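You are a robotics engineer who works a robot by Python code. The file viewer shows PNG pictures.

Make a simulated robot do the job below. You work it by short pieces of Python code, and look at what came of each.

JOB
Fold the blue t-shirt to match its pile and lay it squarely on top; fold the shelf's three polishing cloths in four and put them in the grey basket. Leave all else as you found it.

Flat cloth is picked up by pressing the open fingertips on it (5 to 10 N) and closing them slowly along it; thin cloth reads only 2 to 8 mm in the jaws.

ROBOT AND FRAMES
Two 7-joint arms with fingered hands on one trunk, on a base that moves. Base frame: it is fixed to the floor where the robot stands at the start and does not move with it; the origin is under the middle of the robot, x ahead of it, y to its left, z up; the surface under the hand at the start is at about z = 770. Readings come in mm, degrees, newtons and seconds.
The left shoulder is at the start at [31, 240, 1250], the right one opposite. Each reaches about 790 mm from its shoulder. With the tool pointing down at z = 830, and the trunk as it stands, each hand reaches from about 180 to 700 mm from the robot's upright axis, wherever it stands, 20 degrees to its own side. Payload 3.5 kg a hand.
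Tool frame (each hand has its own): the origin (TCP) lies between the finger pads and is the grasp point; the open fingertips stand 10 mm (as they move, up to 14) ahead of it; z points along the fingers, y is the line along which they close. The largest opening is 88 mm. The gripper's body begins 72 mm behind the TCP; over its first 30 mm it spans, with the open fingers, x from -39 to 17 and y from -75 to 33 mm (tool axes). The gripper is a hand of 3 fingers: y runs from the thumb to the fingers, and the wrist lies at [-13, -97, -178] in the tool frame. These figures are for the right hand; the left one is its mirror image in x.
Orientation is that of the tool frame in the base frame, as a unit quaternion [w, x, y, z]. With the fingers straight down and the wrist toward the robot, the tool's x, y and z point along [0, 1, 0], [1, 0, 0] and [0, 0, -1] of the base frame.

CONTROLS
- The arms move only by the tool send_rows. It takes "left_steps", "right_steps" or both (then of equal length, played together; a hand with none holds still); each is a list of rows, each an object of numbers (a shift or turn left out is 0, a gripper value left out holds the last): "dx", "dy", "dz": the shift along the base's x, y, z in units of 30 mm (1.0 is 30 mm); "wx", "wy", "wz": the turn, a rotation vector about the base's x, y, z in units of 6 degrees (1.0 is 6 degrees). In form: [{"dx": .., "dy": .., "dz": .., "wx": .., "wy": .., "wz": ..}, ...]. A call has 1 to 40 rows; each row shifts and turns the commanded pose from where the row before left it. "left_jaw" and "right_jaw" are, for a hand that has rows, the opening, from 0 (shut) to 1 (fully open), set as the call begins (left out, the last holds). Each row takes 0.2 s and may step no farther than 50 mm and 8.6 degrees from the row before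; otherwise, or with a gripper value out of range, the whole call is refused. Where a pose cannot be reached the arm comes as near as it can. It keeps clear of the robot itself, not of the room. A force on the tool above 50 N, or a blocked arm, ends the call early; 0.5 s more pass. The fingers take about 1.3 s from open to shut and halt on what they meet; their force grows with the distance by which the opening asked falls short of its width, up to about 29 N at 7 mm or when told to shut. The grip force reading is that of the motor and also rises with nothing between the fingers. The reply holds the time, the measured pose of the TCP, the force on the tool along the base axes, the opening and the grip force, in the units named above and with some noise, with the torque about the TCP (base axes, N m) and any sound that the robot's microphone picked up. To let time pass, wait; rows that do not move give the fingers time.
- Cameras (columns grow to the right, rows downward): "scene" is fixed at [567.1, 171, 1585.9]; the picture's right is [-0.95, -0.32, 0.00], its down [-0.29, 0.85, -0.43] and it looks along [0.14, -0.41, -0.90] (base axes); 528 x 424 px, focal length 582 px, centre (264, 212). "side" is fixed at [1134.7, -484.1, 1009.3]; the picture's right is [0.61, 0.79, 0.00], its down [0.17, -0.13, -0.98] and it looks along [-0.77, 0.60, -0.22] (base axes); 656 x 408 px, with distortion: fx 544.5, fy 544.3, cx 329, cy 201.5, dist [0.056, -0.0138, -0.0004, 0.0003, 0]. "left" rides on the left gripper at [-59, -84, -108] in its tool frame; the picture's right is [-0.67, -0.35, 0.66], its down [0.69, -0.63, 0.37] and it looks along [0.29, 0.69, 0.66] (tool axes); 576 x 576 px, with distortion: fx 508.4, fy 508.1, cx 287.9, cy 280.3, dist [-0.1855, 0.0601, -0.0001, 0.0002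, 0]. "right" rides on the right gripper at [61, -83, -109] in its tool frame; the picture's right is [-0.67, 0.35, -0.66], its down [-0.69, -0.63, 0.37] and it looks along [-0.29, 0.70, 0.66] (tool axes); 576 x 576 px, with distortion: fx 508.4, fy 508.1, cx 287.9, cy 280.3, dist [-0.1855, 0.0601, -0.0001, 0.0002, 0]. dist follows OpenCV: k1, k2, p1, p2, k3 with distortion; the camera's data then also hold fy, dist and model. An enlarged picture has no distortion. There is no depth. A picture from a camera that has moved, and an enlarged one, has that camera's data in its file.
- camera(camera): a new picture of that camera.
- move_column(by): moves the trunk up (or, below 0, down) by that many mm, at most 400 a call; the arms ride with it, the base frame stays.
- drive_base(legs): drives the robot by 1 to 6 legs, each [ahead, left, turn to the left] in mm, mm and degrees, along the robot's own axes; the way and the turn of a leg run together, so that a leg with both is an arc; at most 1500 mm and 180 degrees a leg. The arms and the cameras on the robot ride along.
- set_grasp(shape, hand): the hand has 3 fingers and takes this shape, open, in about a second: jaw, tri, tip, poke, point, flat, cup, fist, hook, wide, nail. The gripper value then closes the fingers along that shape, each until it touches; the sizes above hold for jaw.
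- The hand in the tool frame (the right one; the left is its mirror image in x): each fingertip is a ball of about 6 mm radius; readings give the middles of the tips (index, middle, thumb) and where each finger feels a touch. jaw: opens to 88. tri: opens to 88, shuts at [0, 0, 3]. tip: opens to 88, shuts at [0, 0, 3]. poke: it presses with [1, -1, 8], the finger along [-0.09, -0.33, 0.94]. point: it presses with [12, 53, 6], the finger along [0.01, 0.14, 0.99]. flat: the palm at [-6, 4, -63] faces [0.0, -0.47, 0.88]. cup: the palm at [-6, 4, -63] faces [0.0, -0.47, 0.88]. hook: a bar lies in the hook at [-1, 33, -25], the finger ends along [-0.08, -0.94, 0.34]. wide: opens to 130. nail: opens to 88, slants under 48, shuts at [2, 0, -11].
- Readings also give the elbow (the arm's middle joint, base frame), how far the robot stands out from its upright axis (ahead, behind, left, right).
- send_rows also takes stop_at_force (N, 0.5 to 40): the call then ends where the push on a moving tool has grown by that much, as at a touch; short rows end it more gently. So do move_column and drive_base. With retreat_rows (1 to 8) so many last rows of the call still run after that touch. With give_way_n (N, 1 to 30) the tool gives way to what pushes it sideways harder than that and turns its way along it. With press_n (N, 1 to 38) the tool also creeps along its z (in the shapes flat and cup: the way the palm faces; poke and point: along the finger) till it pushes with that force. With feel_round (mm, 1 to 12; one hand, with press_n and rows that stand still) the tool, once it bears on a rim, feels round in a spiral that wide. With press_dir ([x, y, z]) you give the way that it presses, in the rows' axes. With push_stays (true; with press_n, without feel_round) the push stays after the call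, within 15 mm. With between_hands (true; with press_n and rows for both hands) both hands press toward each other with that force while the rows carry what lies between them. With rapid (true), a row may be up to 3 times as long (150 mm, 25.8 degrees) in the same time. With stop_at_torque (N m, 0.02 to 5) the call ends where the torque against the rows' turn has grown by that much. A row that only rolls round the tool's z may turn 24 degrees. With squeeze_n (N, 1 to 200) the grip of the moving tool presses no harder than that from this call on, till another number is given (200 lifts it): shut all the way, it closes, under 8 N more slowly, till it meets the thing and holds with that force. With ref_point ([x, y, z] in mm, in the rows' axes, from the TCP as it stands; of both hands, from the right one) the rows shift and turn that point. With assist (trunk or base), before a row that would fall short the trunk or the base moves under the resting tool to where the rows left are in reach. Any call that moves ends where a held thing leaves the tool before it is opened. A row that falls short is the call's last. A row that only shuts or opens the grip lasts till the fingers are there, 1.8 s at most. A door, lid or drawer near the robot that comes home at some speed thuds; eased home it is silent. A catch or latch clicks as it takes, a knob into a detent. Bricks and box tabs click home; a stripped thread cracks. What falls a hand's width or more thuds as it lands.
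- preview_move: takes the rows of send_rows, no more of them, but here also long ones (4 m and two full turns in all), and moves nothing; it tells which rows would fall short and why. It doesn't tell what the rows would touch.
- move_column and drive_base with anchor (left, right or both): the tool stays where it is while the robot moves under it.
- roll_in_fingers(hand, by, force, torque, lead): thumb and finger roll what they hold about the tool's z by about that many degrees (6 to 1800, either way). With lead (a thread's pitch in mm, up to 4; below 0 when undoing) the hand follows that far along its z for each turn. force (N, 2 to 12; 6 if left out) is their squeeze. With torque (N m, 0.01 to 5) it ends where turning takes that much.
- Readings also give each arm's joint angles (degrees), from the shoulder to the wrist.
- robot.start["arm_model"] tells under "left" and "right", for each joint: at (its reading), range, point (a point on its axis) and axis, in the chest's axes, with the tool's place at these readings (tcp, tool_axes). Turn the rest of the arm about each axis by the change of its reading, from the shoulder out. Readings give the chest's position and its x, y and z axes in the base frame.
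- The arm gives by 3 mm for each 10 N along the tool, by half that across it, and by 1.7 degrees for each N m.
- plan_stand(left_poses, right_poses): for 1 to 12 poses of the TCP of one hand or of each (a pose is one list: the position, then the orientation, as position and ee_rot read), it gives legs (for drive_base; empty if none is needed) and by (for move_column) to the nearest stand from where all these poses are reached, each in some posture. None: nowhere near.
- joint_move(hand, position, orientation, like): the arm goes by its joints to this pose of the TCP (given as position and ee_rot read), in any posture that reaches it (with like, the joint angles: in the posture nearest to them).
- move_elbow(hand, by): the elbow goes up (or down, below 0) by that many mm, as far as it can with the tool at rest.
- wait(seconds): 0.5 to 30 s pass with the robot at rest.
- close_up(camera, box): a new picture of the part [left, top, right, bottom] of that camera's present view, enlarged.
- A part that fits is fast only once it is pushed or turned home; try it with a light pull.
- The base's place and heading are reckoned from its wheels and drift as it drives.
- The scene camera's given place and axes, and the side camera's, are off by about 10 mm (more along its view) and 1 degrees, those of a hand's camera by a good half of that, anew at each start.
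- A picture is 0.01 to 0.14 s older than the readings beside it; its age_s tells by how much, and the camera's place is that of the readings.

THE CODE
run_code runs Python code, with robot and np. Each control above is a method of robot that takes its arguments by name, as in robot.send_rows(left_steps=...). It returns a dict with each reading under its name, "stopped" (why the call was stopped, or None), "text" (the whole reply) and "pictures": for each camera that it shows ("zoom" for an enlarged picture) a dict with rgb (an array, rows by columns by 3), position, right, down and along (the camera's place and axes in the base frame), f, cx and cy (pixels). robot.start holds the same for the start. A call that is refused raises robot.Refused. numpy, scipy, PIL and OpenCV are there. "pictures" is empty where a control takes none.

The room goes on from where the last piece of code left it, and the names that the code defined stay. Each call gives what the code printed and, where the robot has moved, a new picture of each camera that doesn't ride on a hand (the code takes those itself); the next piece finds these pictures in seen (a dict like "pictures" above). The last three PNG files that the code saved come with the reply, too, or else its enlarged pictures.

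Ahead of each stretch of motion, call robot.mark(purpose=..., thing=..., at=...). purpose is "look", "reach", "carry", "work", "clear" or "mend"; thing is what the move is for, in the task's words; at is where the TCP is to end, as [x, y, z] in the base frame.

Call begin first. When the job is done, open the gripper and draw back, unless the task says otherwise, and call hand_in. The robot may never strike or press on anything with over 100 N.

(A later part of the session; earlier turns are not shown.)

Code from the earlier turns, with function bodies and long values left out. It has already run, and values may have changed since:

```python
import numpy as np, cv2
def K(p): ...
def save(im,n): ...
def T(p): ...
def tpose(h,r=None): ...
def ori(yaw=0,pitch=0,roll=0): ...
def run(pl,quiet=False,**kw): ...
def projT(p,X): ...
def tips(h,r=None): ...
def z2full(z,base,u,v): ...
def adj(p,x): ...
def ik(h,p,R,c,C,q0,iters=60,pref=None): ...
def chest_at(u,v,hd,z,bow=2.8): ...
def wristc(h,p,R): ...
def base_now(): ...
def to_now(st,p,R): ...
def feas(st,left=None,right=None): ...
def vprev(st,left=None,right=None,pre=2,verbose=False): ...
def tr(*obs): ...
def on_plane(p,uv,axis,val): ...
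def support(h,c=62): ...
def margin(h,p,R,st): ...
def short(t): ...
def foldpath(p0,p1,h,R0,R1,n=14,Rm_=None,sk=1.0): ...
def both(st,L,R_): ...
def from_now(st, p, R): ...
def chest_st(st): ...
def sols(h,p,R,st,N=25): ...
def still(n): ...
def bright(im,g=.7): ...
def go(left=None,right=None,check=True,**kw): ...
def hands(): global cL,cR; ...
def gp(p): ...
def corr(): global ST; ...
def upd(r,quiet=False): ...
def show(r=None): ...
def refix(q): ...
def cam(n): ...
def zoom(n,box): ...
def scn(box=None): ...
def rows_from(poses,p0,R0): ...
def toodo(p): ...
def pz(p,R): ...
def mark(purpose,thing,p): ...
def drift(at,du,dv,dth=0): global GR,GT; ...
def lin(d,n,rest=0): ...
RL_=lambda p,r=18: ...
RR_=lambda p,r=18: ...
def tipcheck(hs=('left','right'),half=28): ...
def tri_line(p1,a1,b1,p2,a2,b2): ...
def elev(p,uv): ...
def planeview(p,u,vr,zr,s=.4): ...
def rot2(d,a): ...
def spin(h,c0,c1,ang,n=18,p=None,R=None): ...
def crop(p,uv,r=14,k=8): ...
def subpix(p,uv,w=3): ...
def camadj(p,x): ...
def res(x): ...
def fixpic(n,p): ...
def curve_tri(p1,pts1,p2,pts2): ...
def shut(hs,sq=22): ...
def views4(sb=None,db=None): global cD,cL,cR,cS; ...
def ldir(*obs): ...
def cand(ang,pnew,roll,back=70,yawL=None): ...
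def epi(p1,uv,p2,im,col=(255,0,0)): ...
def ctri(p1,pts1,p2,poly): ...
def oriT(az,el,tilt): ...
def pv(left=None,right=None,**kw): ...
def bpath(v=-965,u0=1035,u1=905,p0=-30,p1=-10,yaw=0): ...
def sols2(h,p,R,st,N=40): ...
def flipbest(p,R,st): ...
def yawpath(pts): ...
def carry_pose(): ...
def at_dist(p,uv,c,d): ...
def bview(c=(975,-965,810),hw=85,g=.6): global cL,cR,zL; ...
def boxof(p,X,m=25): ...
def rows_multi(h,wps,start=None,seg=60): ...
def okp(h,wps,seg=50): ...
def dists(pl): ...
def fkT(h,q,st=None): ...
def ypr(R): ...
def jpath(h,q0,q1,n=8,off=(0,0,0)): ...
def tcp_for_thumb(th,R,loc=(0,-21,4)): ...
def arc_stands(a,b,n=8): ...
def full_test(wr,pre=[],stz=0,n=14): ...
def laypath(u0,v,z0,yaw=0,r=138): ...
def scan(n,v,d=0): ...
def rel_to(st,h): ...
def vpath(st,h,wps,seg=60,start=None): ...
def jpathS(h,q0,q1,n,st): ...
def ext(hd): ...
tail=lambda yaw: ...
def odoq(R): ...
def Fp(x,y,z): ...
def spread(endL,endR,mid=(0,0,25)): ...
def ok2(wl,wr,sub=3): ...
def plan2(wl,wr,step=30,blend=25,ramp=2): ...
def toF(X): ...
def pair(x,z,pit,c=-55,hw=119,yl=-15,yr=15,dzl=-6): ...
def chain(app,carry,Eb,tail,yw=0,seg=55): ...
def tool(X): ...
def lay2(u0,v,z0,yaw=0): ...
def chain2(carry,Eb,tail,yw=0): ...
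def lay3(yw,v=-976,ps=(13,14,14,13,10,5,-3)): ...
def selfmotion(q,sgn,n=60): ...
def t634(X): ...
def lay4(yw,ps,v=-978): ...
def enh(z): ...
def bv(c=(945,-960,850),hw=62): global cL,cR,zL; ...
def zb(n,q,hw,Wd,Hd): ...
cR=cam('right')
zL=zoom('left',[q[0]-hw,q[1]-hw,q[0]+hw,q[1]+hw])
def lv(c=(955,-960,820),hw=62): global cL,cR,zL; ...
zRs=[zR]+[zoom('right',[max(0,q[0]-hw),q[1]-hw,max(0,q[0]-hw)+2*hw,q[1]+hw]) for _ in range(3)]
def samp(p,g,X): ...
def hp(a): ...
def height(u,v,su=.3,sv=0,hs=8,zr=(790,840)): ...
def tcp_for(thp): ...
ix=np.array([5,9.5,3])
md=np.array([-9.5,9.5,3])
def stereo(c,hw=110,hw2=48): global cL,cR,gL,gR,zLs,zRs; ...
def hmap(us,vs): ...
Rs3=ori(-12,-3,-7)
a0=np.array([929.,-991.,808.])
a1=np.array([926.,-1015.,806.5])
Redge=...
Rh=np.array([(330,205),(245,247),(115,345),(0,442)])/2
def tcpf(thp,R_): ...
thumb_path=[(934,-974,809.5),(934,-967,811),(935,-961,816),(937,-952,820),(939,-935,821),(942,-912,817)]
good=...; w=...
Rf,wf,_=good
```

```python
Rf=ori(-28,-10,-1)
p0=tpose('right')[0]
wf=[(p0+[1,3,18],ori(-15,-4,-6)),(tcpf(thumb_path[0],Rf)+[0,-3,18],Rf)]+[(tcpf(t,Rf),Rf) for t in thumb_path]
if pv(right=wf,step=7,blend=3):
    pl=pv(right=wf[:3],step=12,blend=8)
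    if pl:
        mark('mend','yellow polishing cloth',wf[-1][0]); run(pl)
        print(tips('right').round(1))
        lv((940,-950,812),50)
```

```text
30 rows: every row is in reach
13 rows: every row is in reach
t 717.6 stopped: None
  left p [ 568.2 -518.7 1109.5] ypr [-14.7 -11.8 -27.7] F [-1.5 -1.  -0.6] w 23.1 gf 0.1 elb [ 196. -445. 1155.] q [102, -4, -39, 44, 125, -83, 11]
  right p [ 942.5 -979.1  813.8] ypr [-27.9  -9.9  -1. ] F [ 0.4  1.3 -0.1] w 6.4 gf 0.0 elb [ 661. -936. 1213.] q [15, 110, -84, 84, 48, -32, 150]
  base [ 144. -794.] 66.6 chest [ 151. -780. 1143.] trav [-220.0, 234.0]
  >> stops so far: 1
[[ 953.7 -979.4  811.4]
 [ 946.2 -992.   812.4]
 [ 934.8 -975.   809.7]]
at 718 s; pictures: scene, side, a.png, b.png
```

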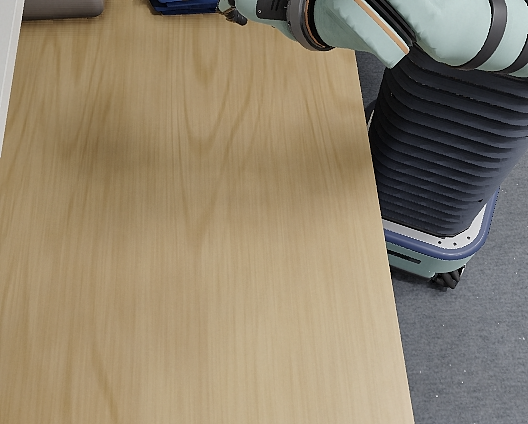

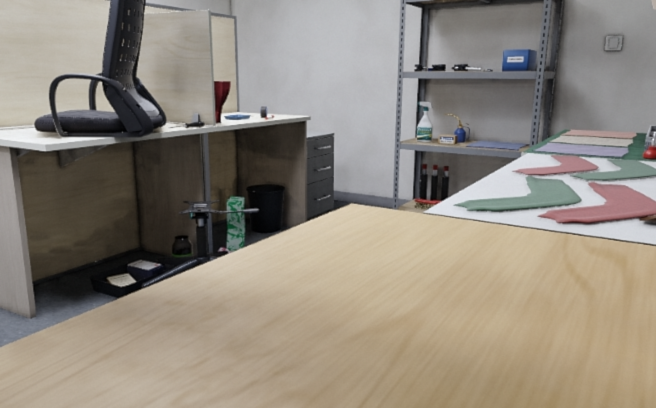

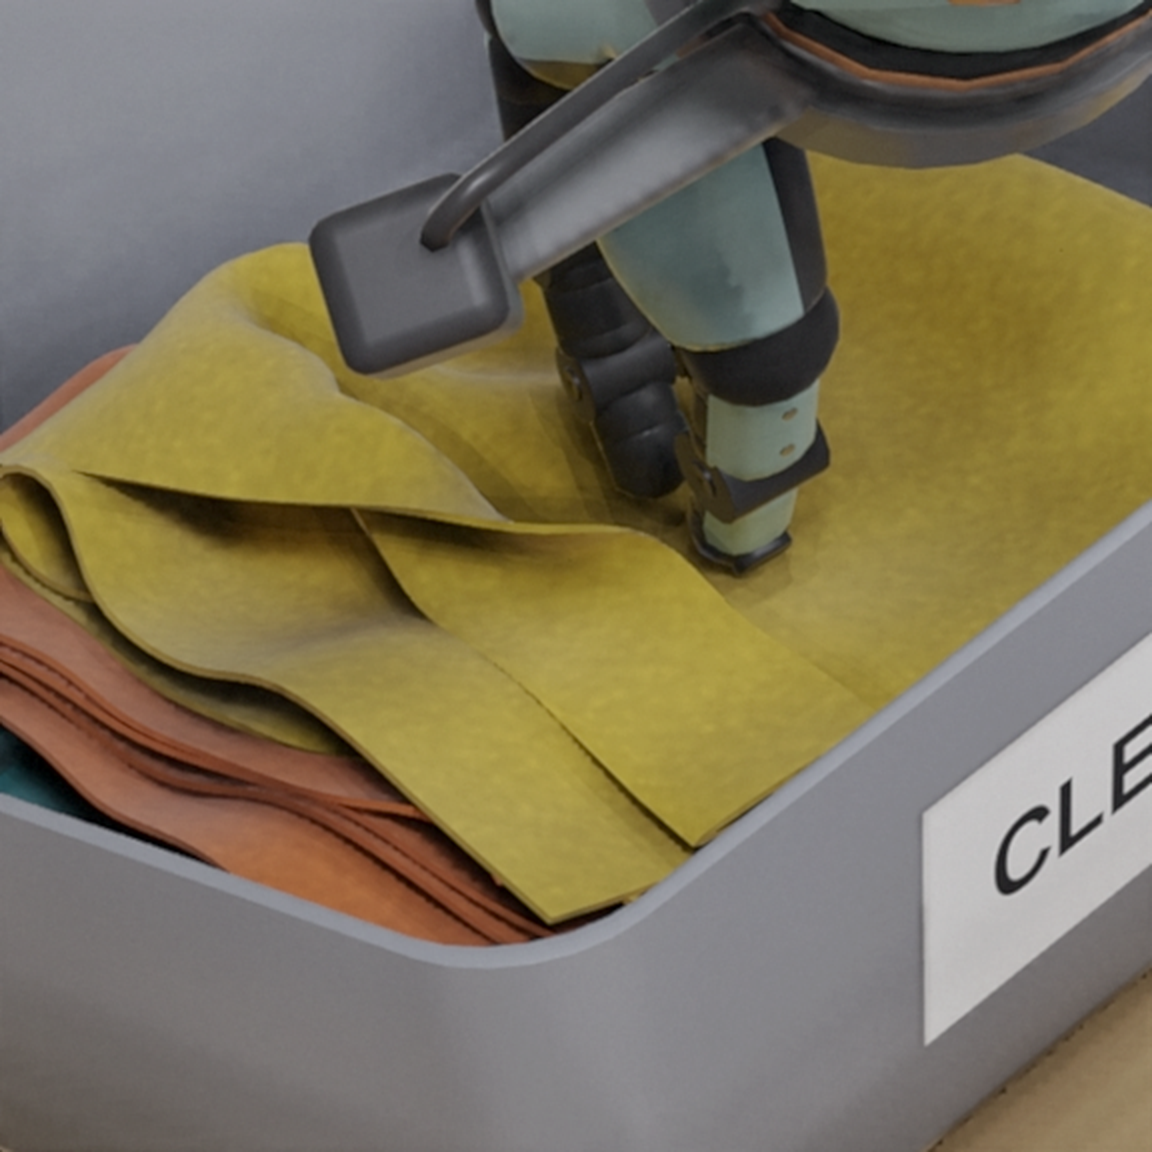

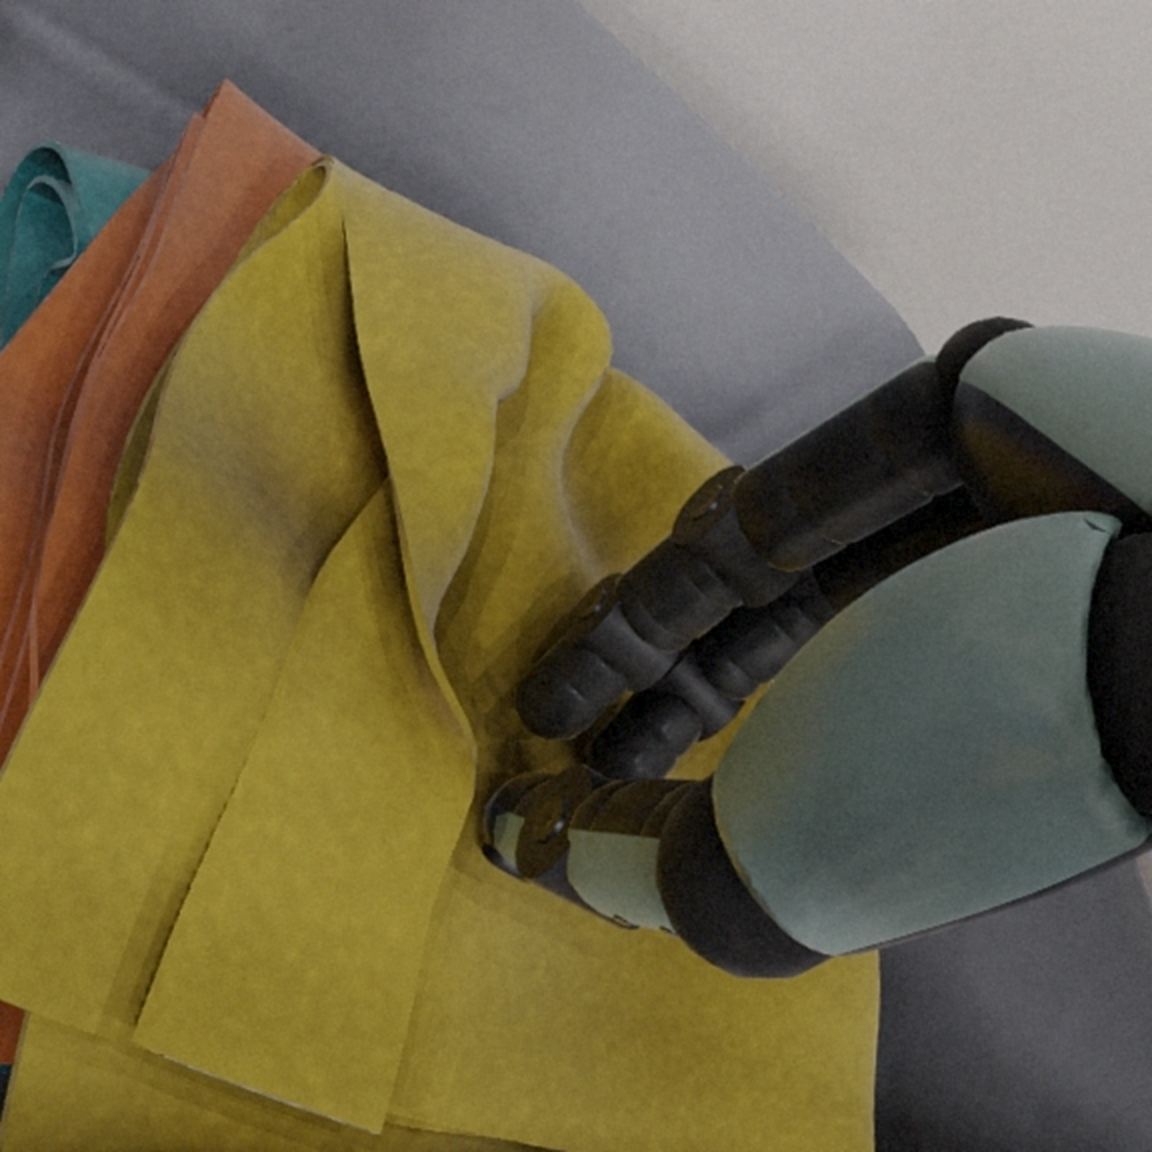

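```python
Redge=np.array([(345,225),(365,380),(395,500),(420,620),(450,690),(475,745),(470,810),(440,880),(410,1000),(382,1133)])/2
ctri(zL,np.array([(400,511),(500,521),(560,526),(620,528),(660,543),(700,577),(740,612),(800,657),(850,695)])/2,cR,Redge)
for n,(a,b) in {'hemfold':((697,848),(133,1040))}.items(): print(n,tr((zL,a[0]/2,a[1]/2),(cR,b[0]/2,b[1]/2)))
print(projT(zL,tips('right')).round(0)*2, projT(cR,tips('right')).round(0)*2)
```

```text
[200.  255.5] [ 956.6 -940.5  826.3] 0.1 [201. 266.]
[250.  260.5] [ 944.5 -945.7  824.7] 0.1 [215. 322.]
[280. 263.] [ 940.4 -952.1  821.3] 0.0 [229. 353.]
[310. 264.] [ 925.3 -947.6  827.6] 0.0 [235. 404.]
[330.  271.5] [ 894.1 -922.1  848.1] 0.6 [192. 560.]
[350.  288.5] [ 896.4 -930.1  837.7] 0.6 [194. 551.]
[370. 306.] [ 897.2 -936.8  828.4] 0.5 [194. 554.]
[400.  328.5] [ 898.3 -946.8  815.1] 0.7 [193. 557.]
[425.  347.5] [ 897.6 -953.8  805.1] 0.8 [191. 566.]
hemfold (array([ 907. , -932.6,  791.1]), array([1.4, 1.4]))
[[632. 466.]
 [738. 426.]
 [722. 522.]] [[556. 698.]
 [628. 764.]
 [538. 824.]]
at 718 s; pictures: none, as the robot has not moved
```

```python
print([on_plane(zL,(330,271.5),1,v).round(1) for v in (-960,-963,-966)],[on_plane(cR,(237,385),1,v).round(1) for v in (-960,-963,-966)])
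tp=[(935,-966,809.5),(936,-959,814),(937,-951,818)]
pl=pv(right=[(tcpf(t,Rf),Rf) for t in tp],step=5,blend=3)
if pl: run(pl)
print(tips('right').round(1))
lv((940,-950,812),50)
```

```text
[array([ 931.3, -960. ,  816.4]), array([ 934.3, -963. ,  813.8]), array([ 937.3, -966. ,  811.2])] [array([ 937. , -960. ,  814.7]), array([ 938.9, -963. ,  811.4]), array([ 940.8, -966. ,  808.1])]
8 rows: every row is in reach
t 719.5 stopped: None
  left p [ 568.2 -518.7 1109.5] ypr [-14.7 -11.8 -27.7] F [-0.3  0.7 -1.2] w 23.1 gf 0.0 elb [ 196. -445. 1155.] q [102, -4, -39, 44, 125, -83, 11]
  right p [ 945.  -955.4  822.2] ypr [-28.3 -10.2  -1. ] F [ 1.2  0.  -0.4] w 6.4 gf 0.0 elb [ 660. -933. 1217.] q [18, 111, -81, 85, 54, -37, 146]
  base [ 144. -794.] 66.6 chest [ 151. -779. 1143.] trav [-220.0, 234.0]
  >> stops so far: 1
[[ 956.2 -955.8  819.9]
 [ 948.6 -968.4  820.9]
 [ 937.3 -951.3  818.1]]
at 719 s; pictures: scene, side, a.png, b.png
```

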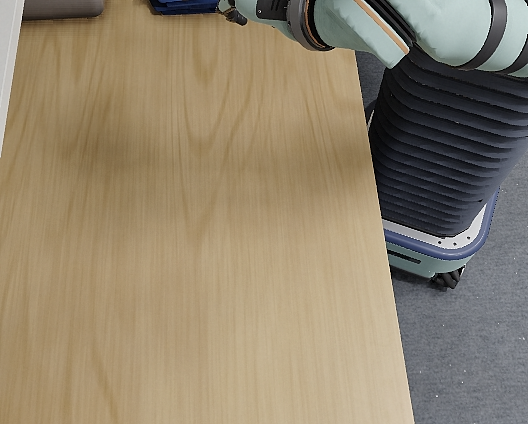

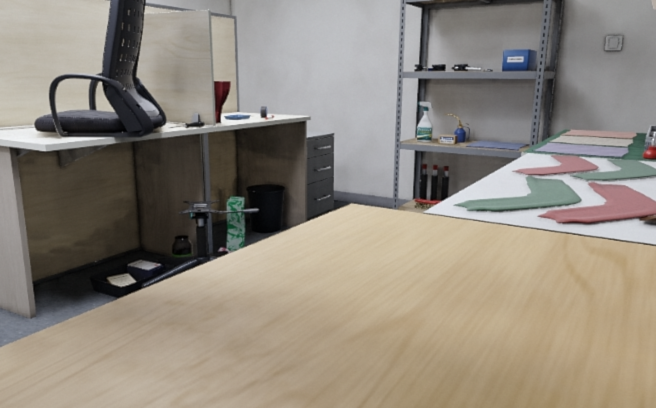

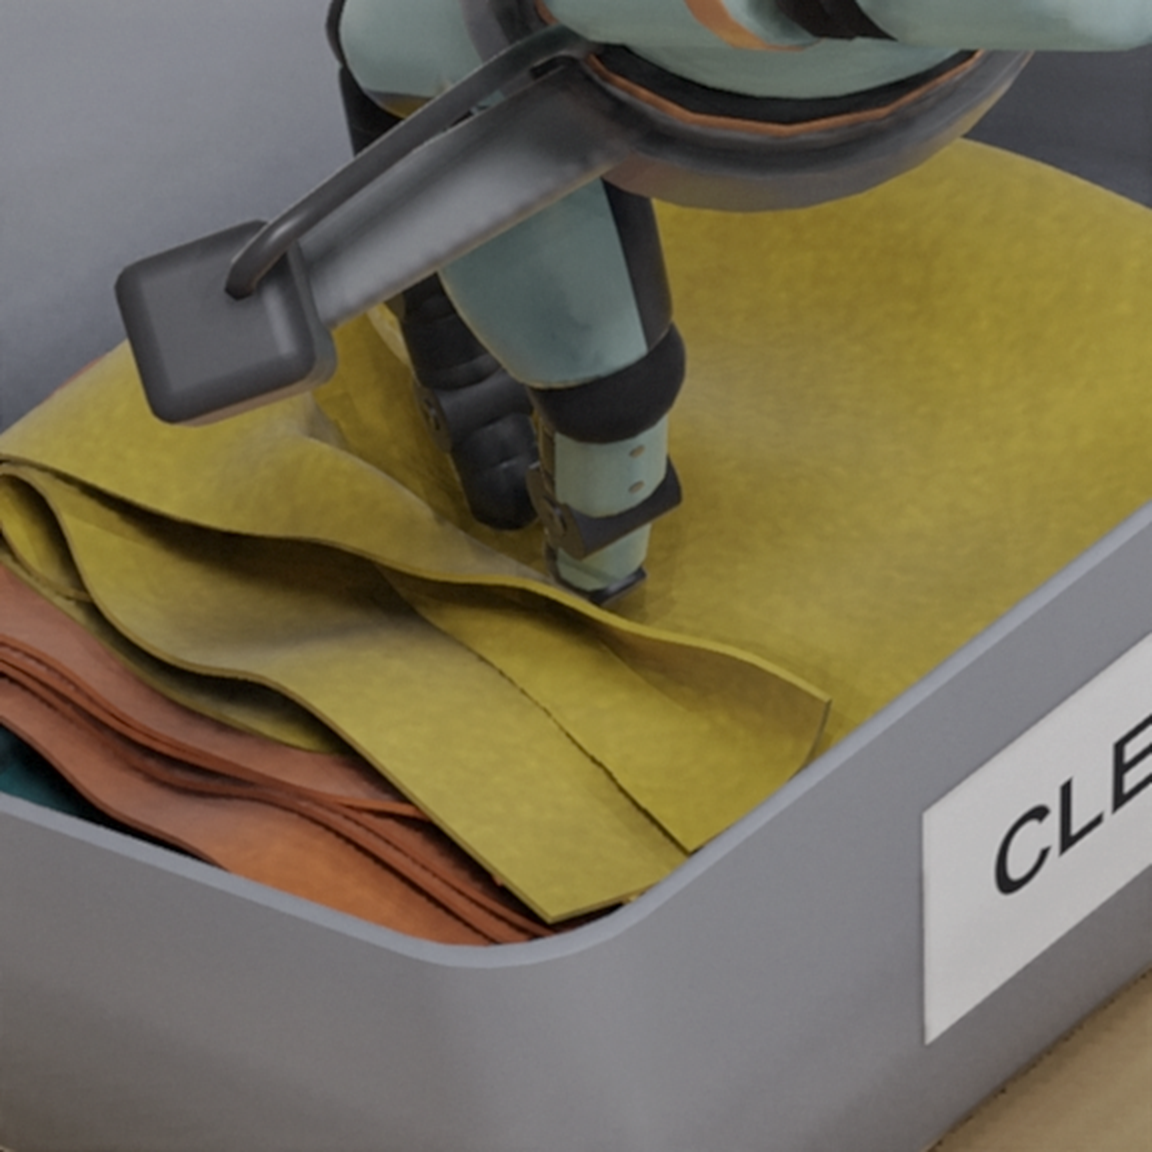

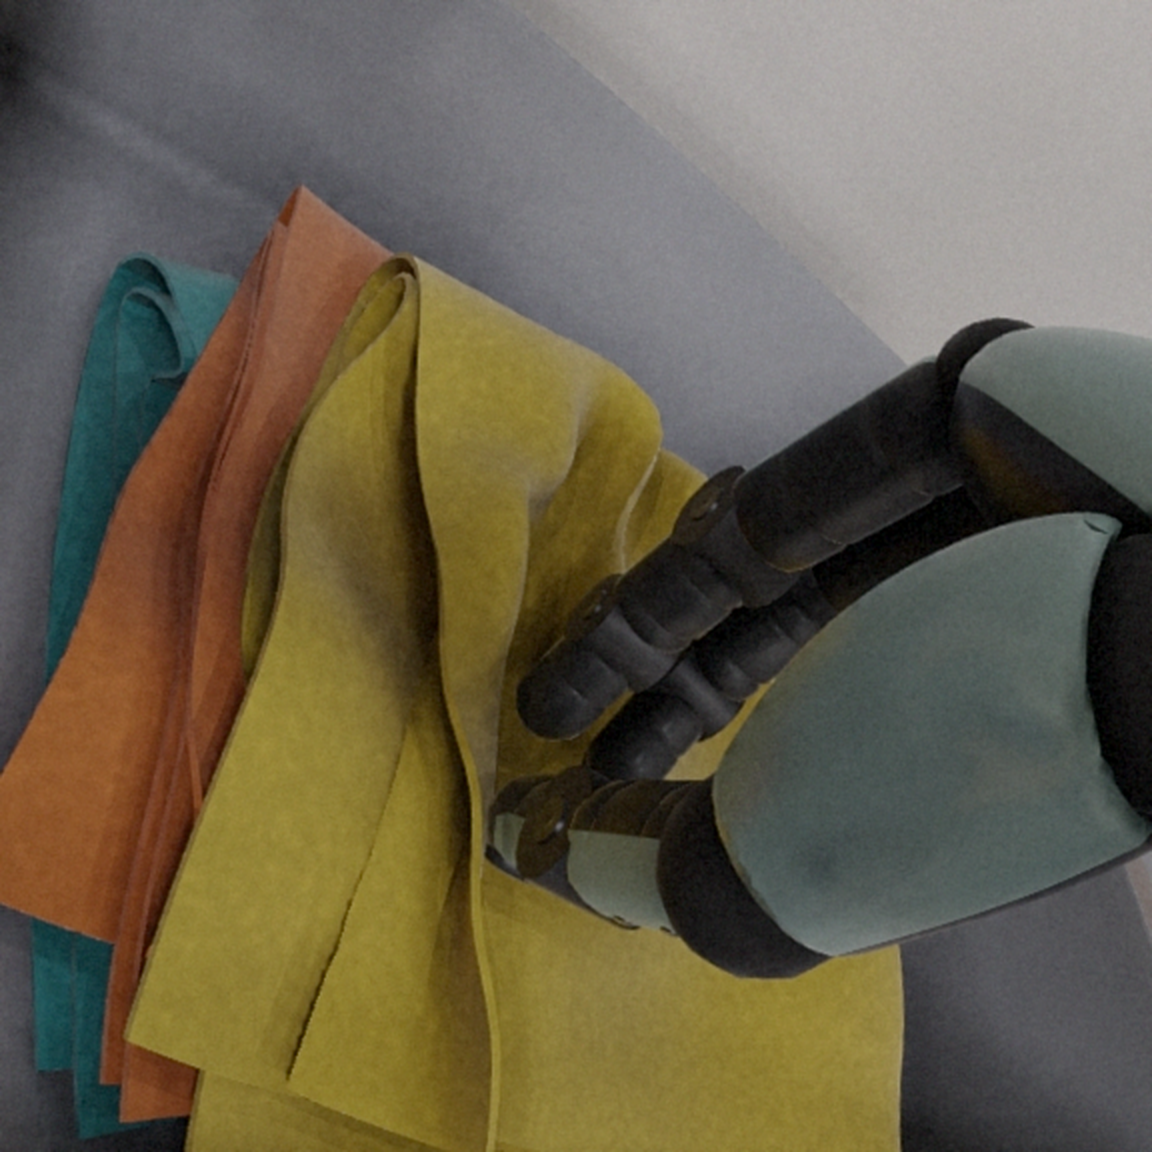

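```python
tp=[(935,-955,813),(934,-959,807),(935,-953,808.5),(936,-947,814),(938,-939,818)]
pl=pv(right=[(tcpf(t,Rf),Rf) for t in tp],step=4,blend=1.5)
if pl: run(pl)
print(tips('right').round(1))
lv((940,-945,812),50)
```

```text
Traceback (most recent call last):
  File "code373", line 2, in <module>
    pl=pv(right=[(tcpf(t,Rf),Rf) for t in tp],step=4,blend=1.5)
  File "code125", line 7, in pv
    pl=plan(left=left,right=right,**kw); import io,contextlib
  File "code7", line 36, in plan
    st[h]=(start or {}).get(h) or tpose(h); D[h]=dense(*st[h],w,blend)
                                                 ~~~~~^^^^^^^^^^^^^^^^
  File "code7", line 23, in dense
    k=min(blend,i,N-1-i); B[i]=A[i-k:i+k+1].mean(0)
                               ~^^^^^^^^^^^
TypeError: slice indices must be integers or None or have an __index__ method
at 719 s; pictures: none, as the robot has not moved
```

```python
pl=pv(right=[(tcpf(t,Rf),Rf) for t in tp],step=3.5,blend=1)
if pl: run(pl)
print(tips('right').round(1))
lv((940,-945,812),50)
```

```text
15 rows: every row is in reach
t 722.7 stopped: None
  left p [ 568.2 -518.7 1109.5] ypr [-14.7 -11.8 -27.7] F [-0.  -1.7  0.7] w 23.1 gf 0.0 elb [ 196. -445. 1155.] q [102, -4, -39, 44, 125, -83, 11]
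  right p [ 945.7 -943.8  822.7] ypr [-27.7  -9.7  -1.3] F [-0.9  0.6 -2. ] w 6.4 gf 0.1 elb [ 661. -932. 1217.] q [19, 110, -80, 85, 56, -38, 143]
  base [ 144. -794.] 66.6 chest [ 151. -779. 1143.] trav [-220.0, 234.0]
  >> stops so far: 1
[[ 956.9 -944.1  820.2]
 [ 949.3 -956.7  821.4]
 [ 937.9 -939.8  818.7]]
at 723 s; pictures: scene, side, a.png, b.png
```

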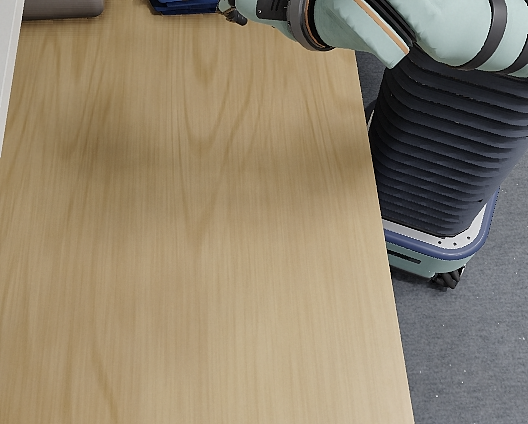

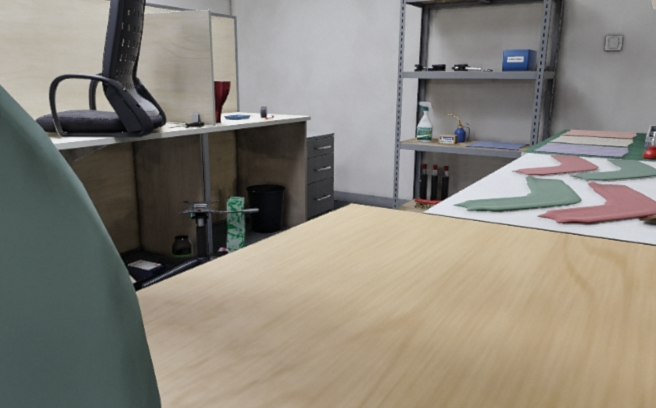

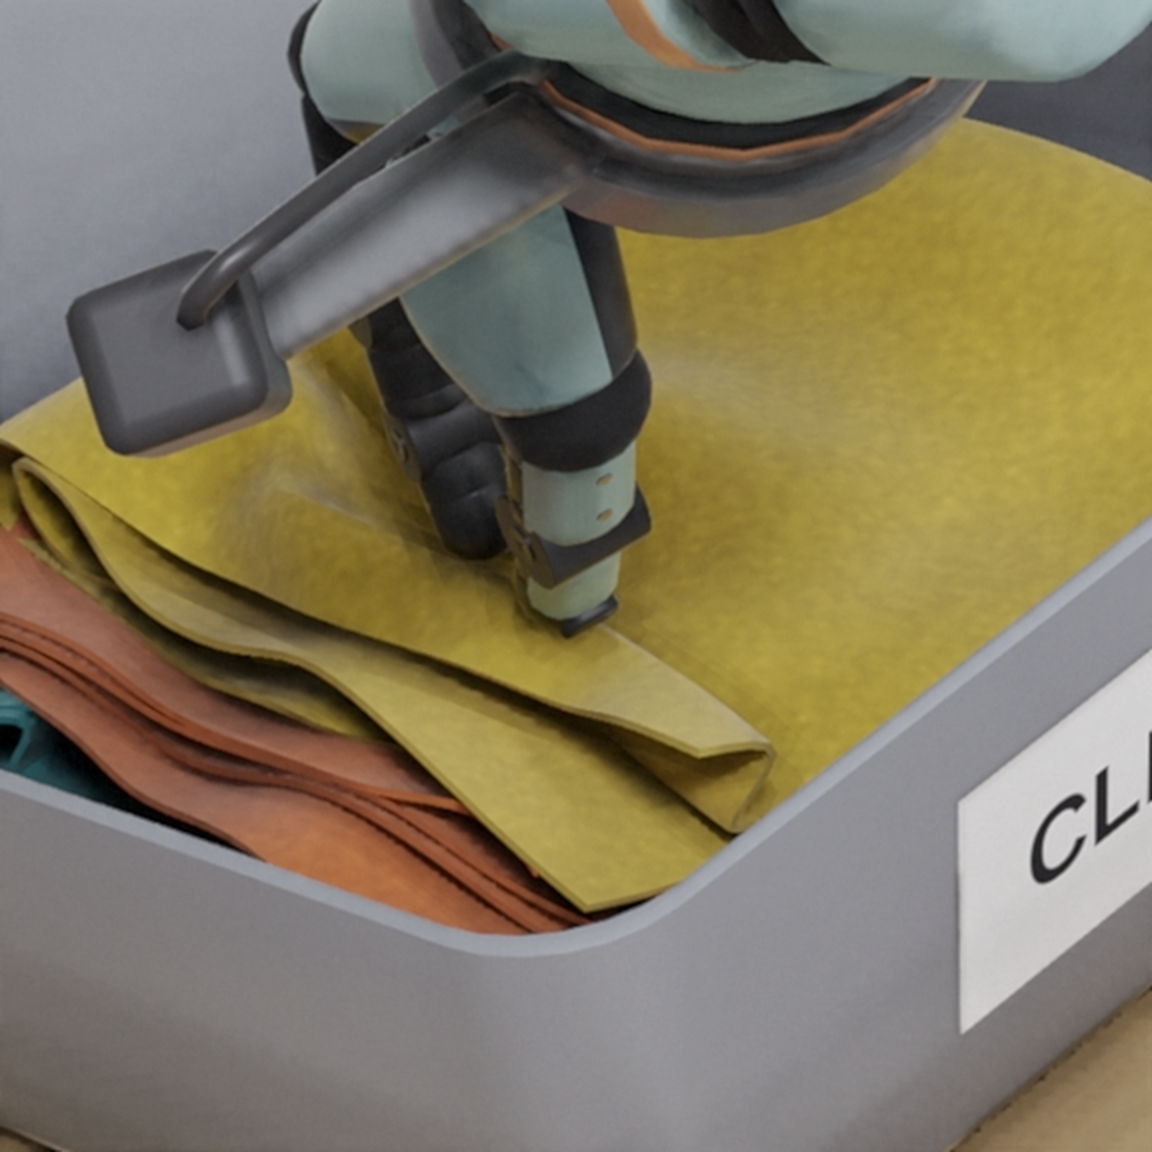

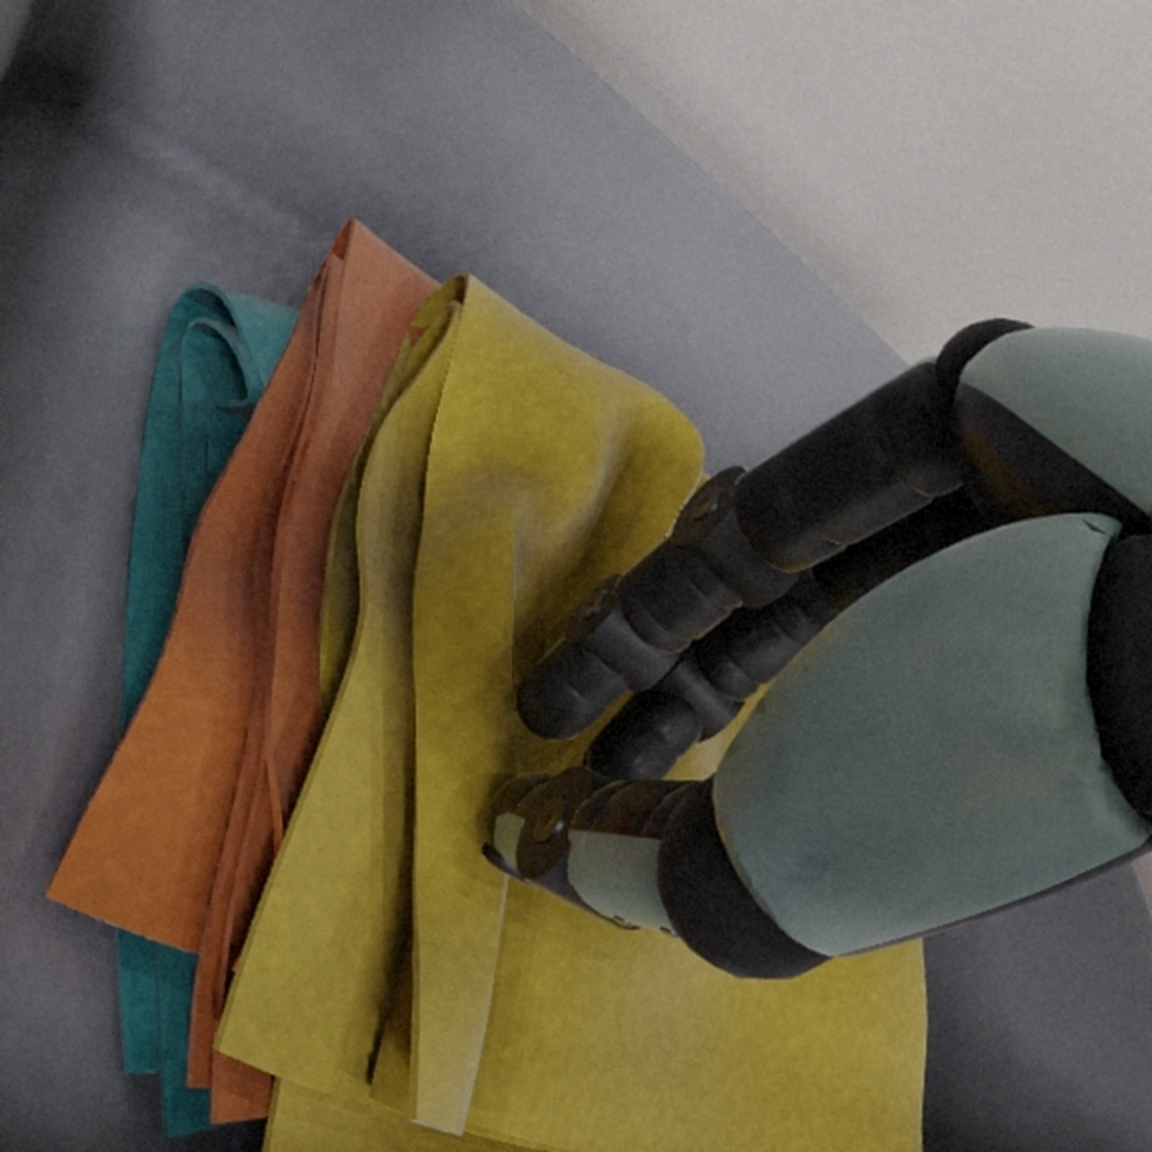

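```python
tp=[(938,-931,815.5),(939,-921,812.5)]
pl=pv(right=[(tcpf(t,Rf),Rf) for t in tp],step=4,blend=2)
if pl: run(pl)
print(tips('right').round(1))
lv((940,-940,812),50)
```

```text
8 rows: every row is in reach
t 724.7 stopped: None
  left p [ 568.2 -518.6 1109.5] ypr [-14.7 -11.8 -27.7] F [-1.1 -1.1  0.2] w 23.1 gf 0.1 elb [ 196. -445. 1155.] q [102, -4, -39, 44, 125, -83, 11]
  right p [ 947.7 -924.5  817.6] ypr [-28.3 -10.3  -0.6] F [ 0.2  0.4 -0.4] w 6.4 gf 0.0 elb [ 664. -930. 1209.] q [20, 109, -78, 85, 57, -42, 144]
  base [ 144. -794.] 66.6 chest [ 151. -779. 1143.] trav [-220.0, 234.0]
  >> stops so far: 1
[[ 958.9 -924.9  815.3]
 [ 951.2 -937.4  816.2]
 [ 940.  -920.3  813.5]]
at 725 s; pictures: scene, side, a.png, b.png
```

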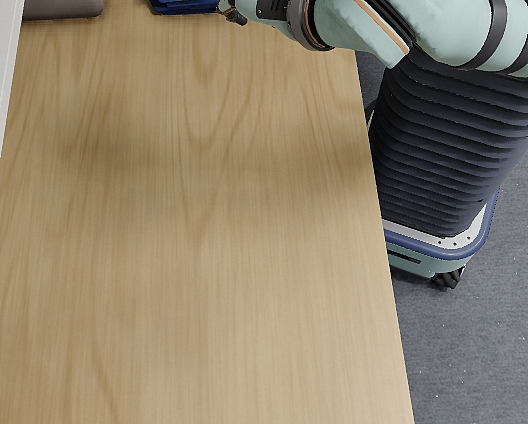

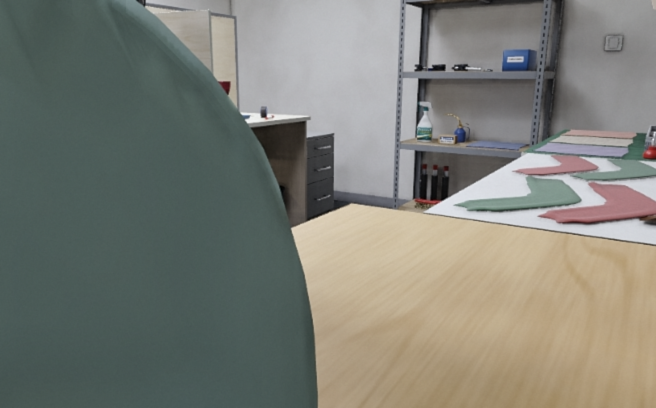

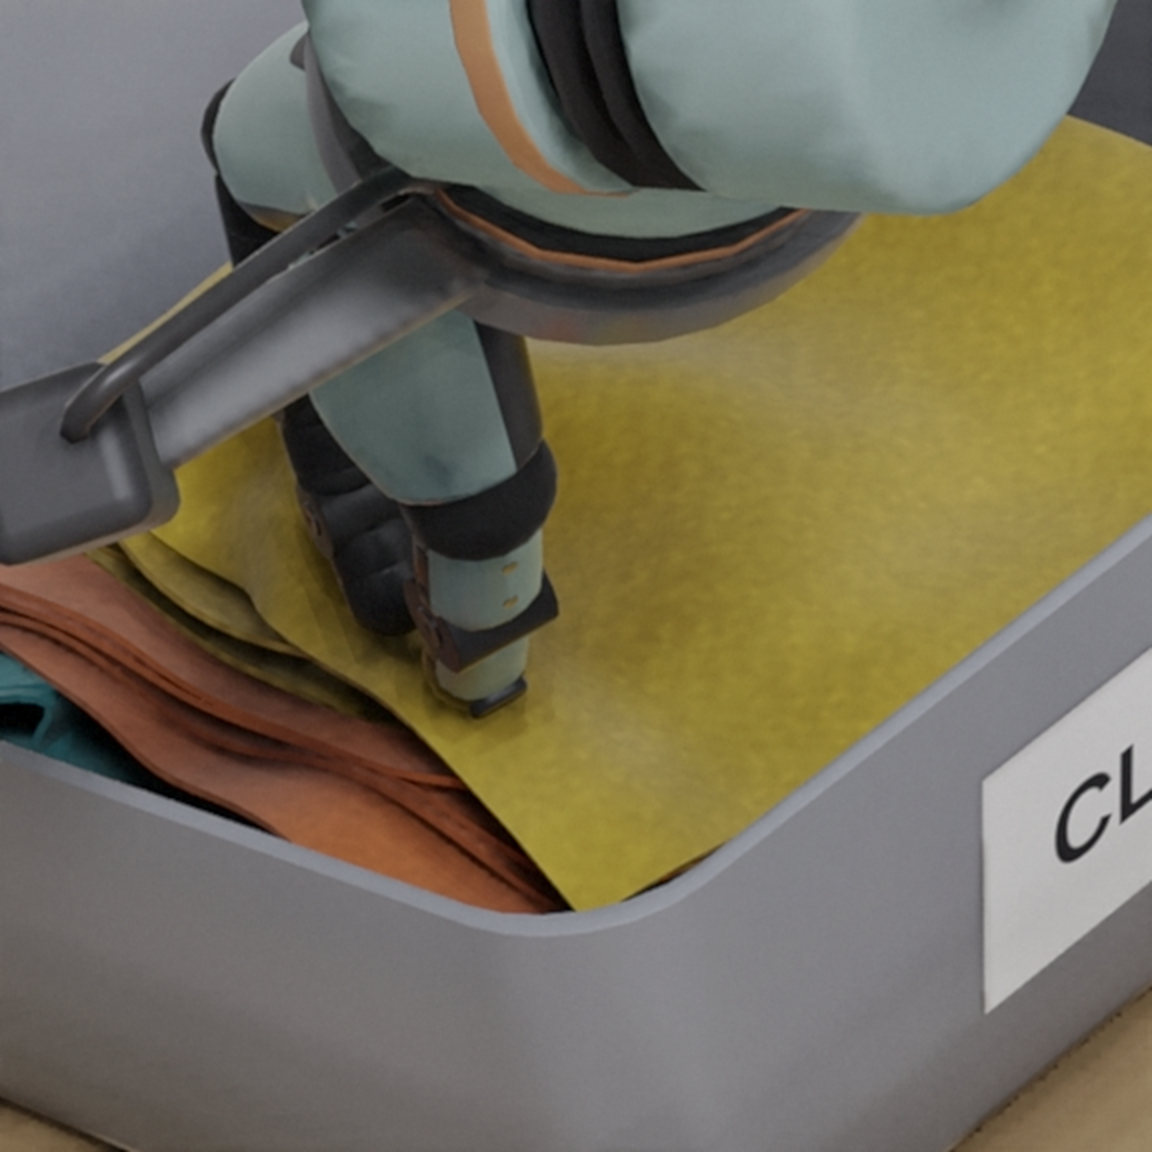

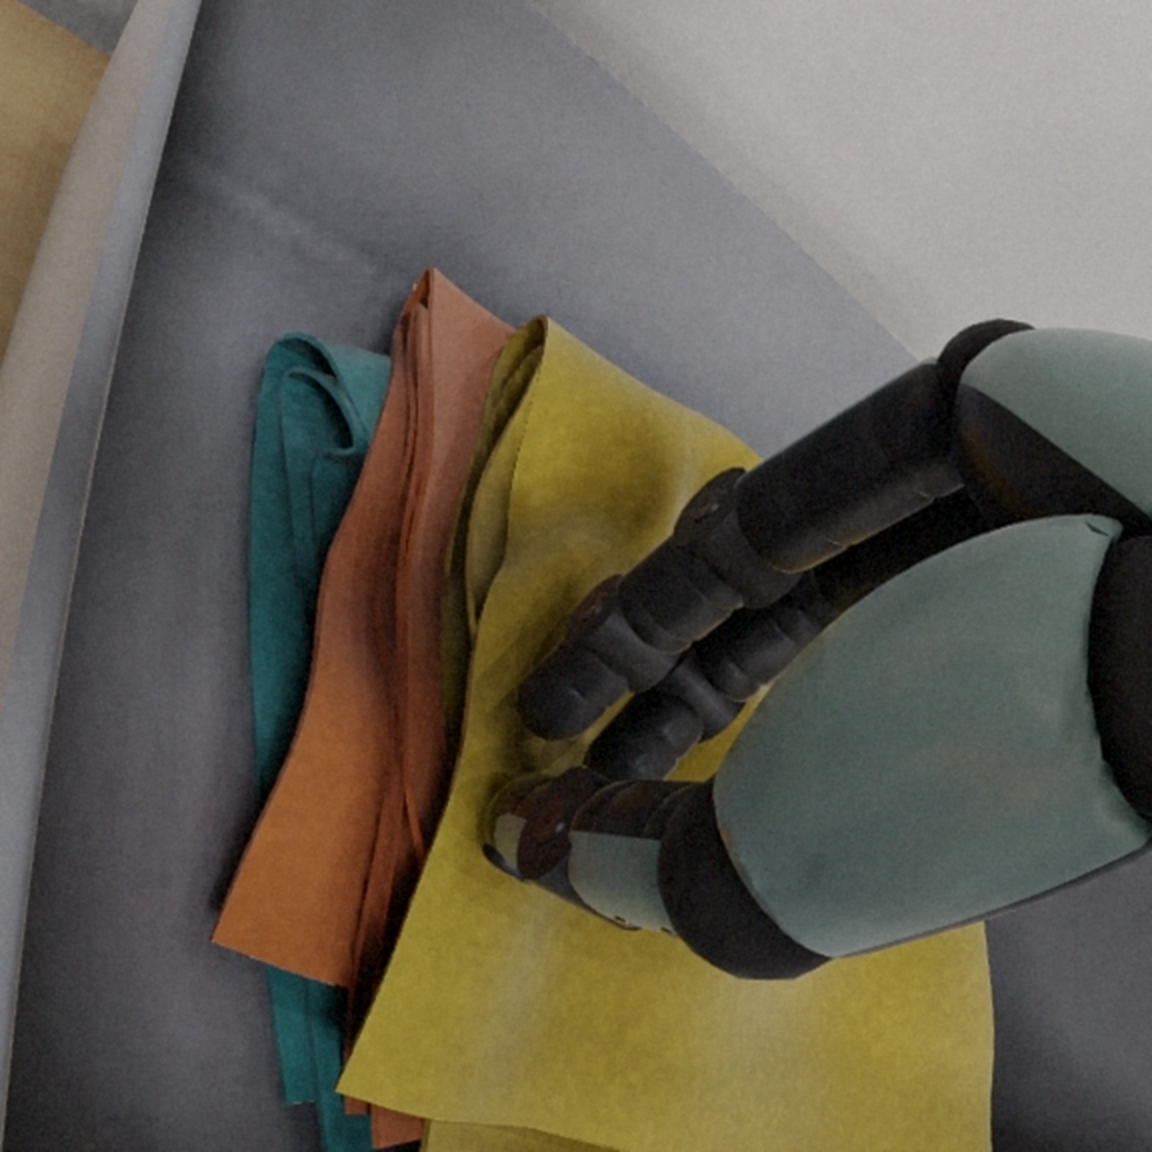

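```python
wO=[((947,-926,850),ori(-25,-7,0)),((905,-965,915),ori(-10,12,0))]
pl=pv(right=wO,step=18,blend=15)
if pl:
    mark('clear','yellow polishing cloth',wO[-1][0])
    run({'right_steps':pl['right_steps'][:4]},quiet=True) if False else None
    run(pl,right_jaw=.3)
lv()
```

```text
12 rows: every row is in reach
t 727.6 stopped: None
  left p [ 568.1 -518.7 1109.5] ypr [-14.7 -11.8 -27.7] F [-1.6 -0.4 -0.6] w 23.1 gf 0.1 elb [ 196. -445. 1155.] q [102, -4, -39, 44, 125, -83, 11]
  right p [ 904.6 -965.8  914.7] ypr [-9.9 12.2 -0.2] F [ 0.   1.1 -0.7] w 26.3 gf 0.0 elb [ 613. -967. 1286.] q [44, 128, -103, 83, 142, -28, 32]
  base [ 144. -794.] 66.6 chest [ 151. -780. 1143.] trav [-220.0, 234.0]
  >> stops so far: 1
at 728 s; pictures: scene, side, a.png, b.png
```

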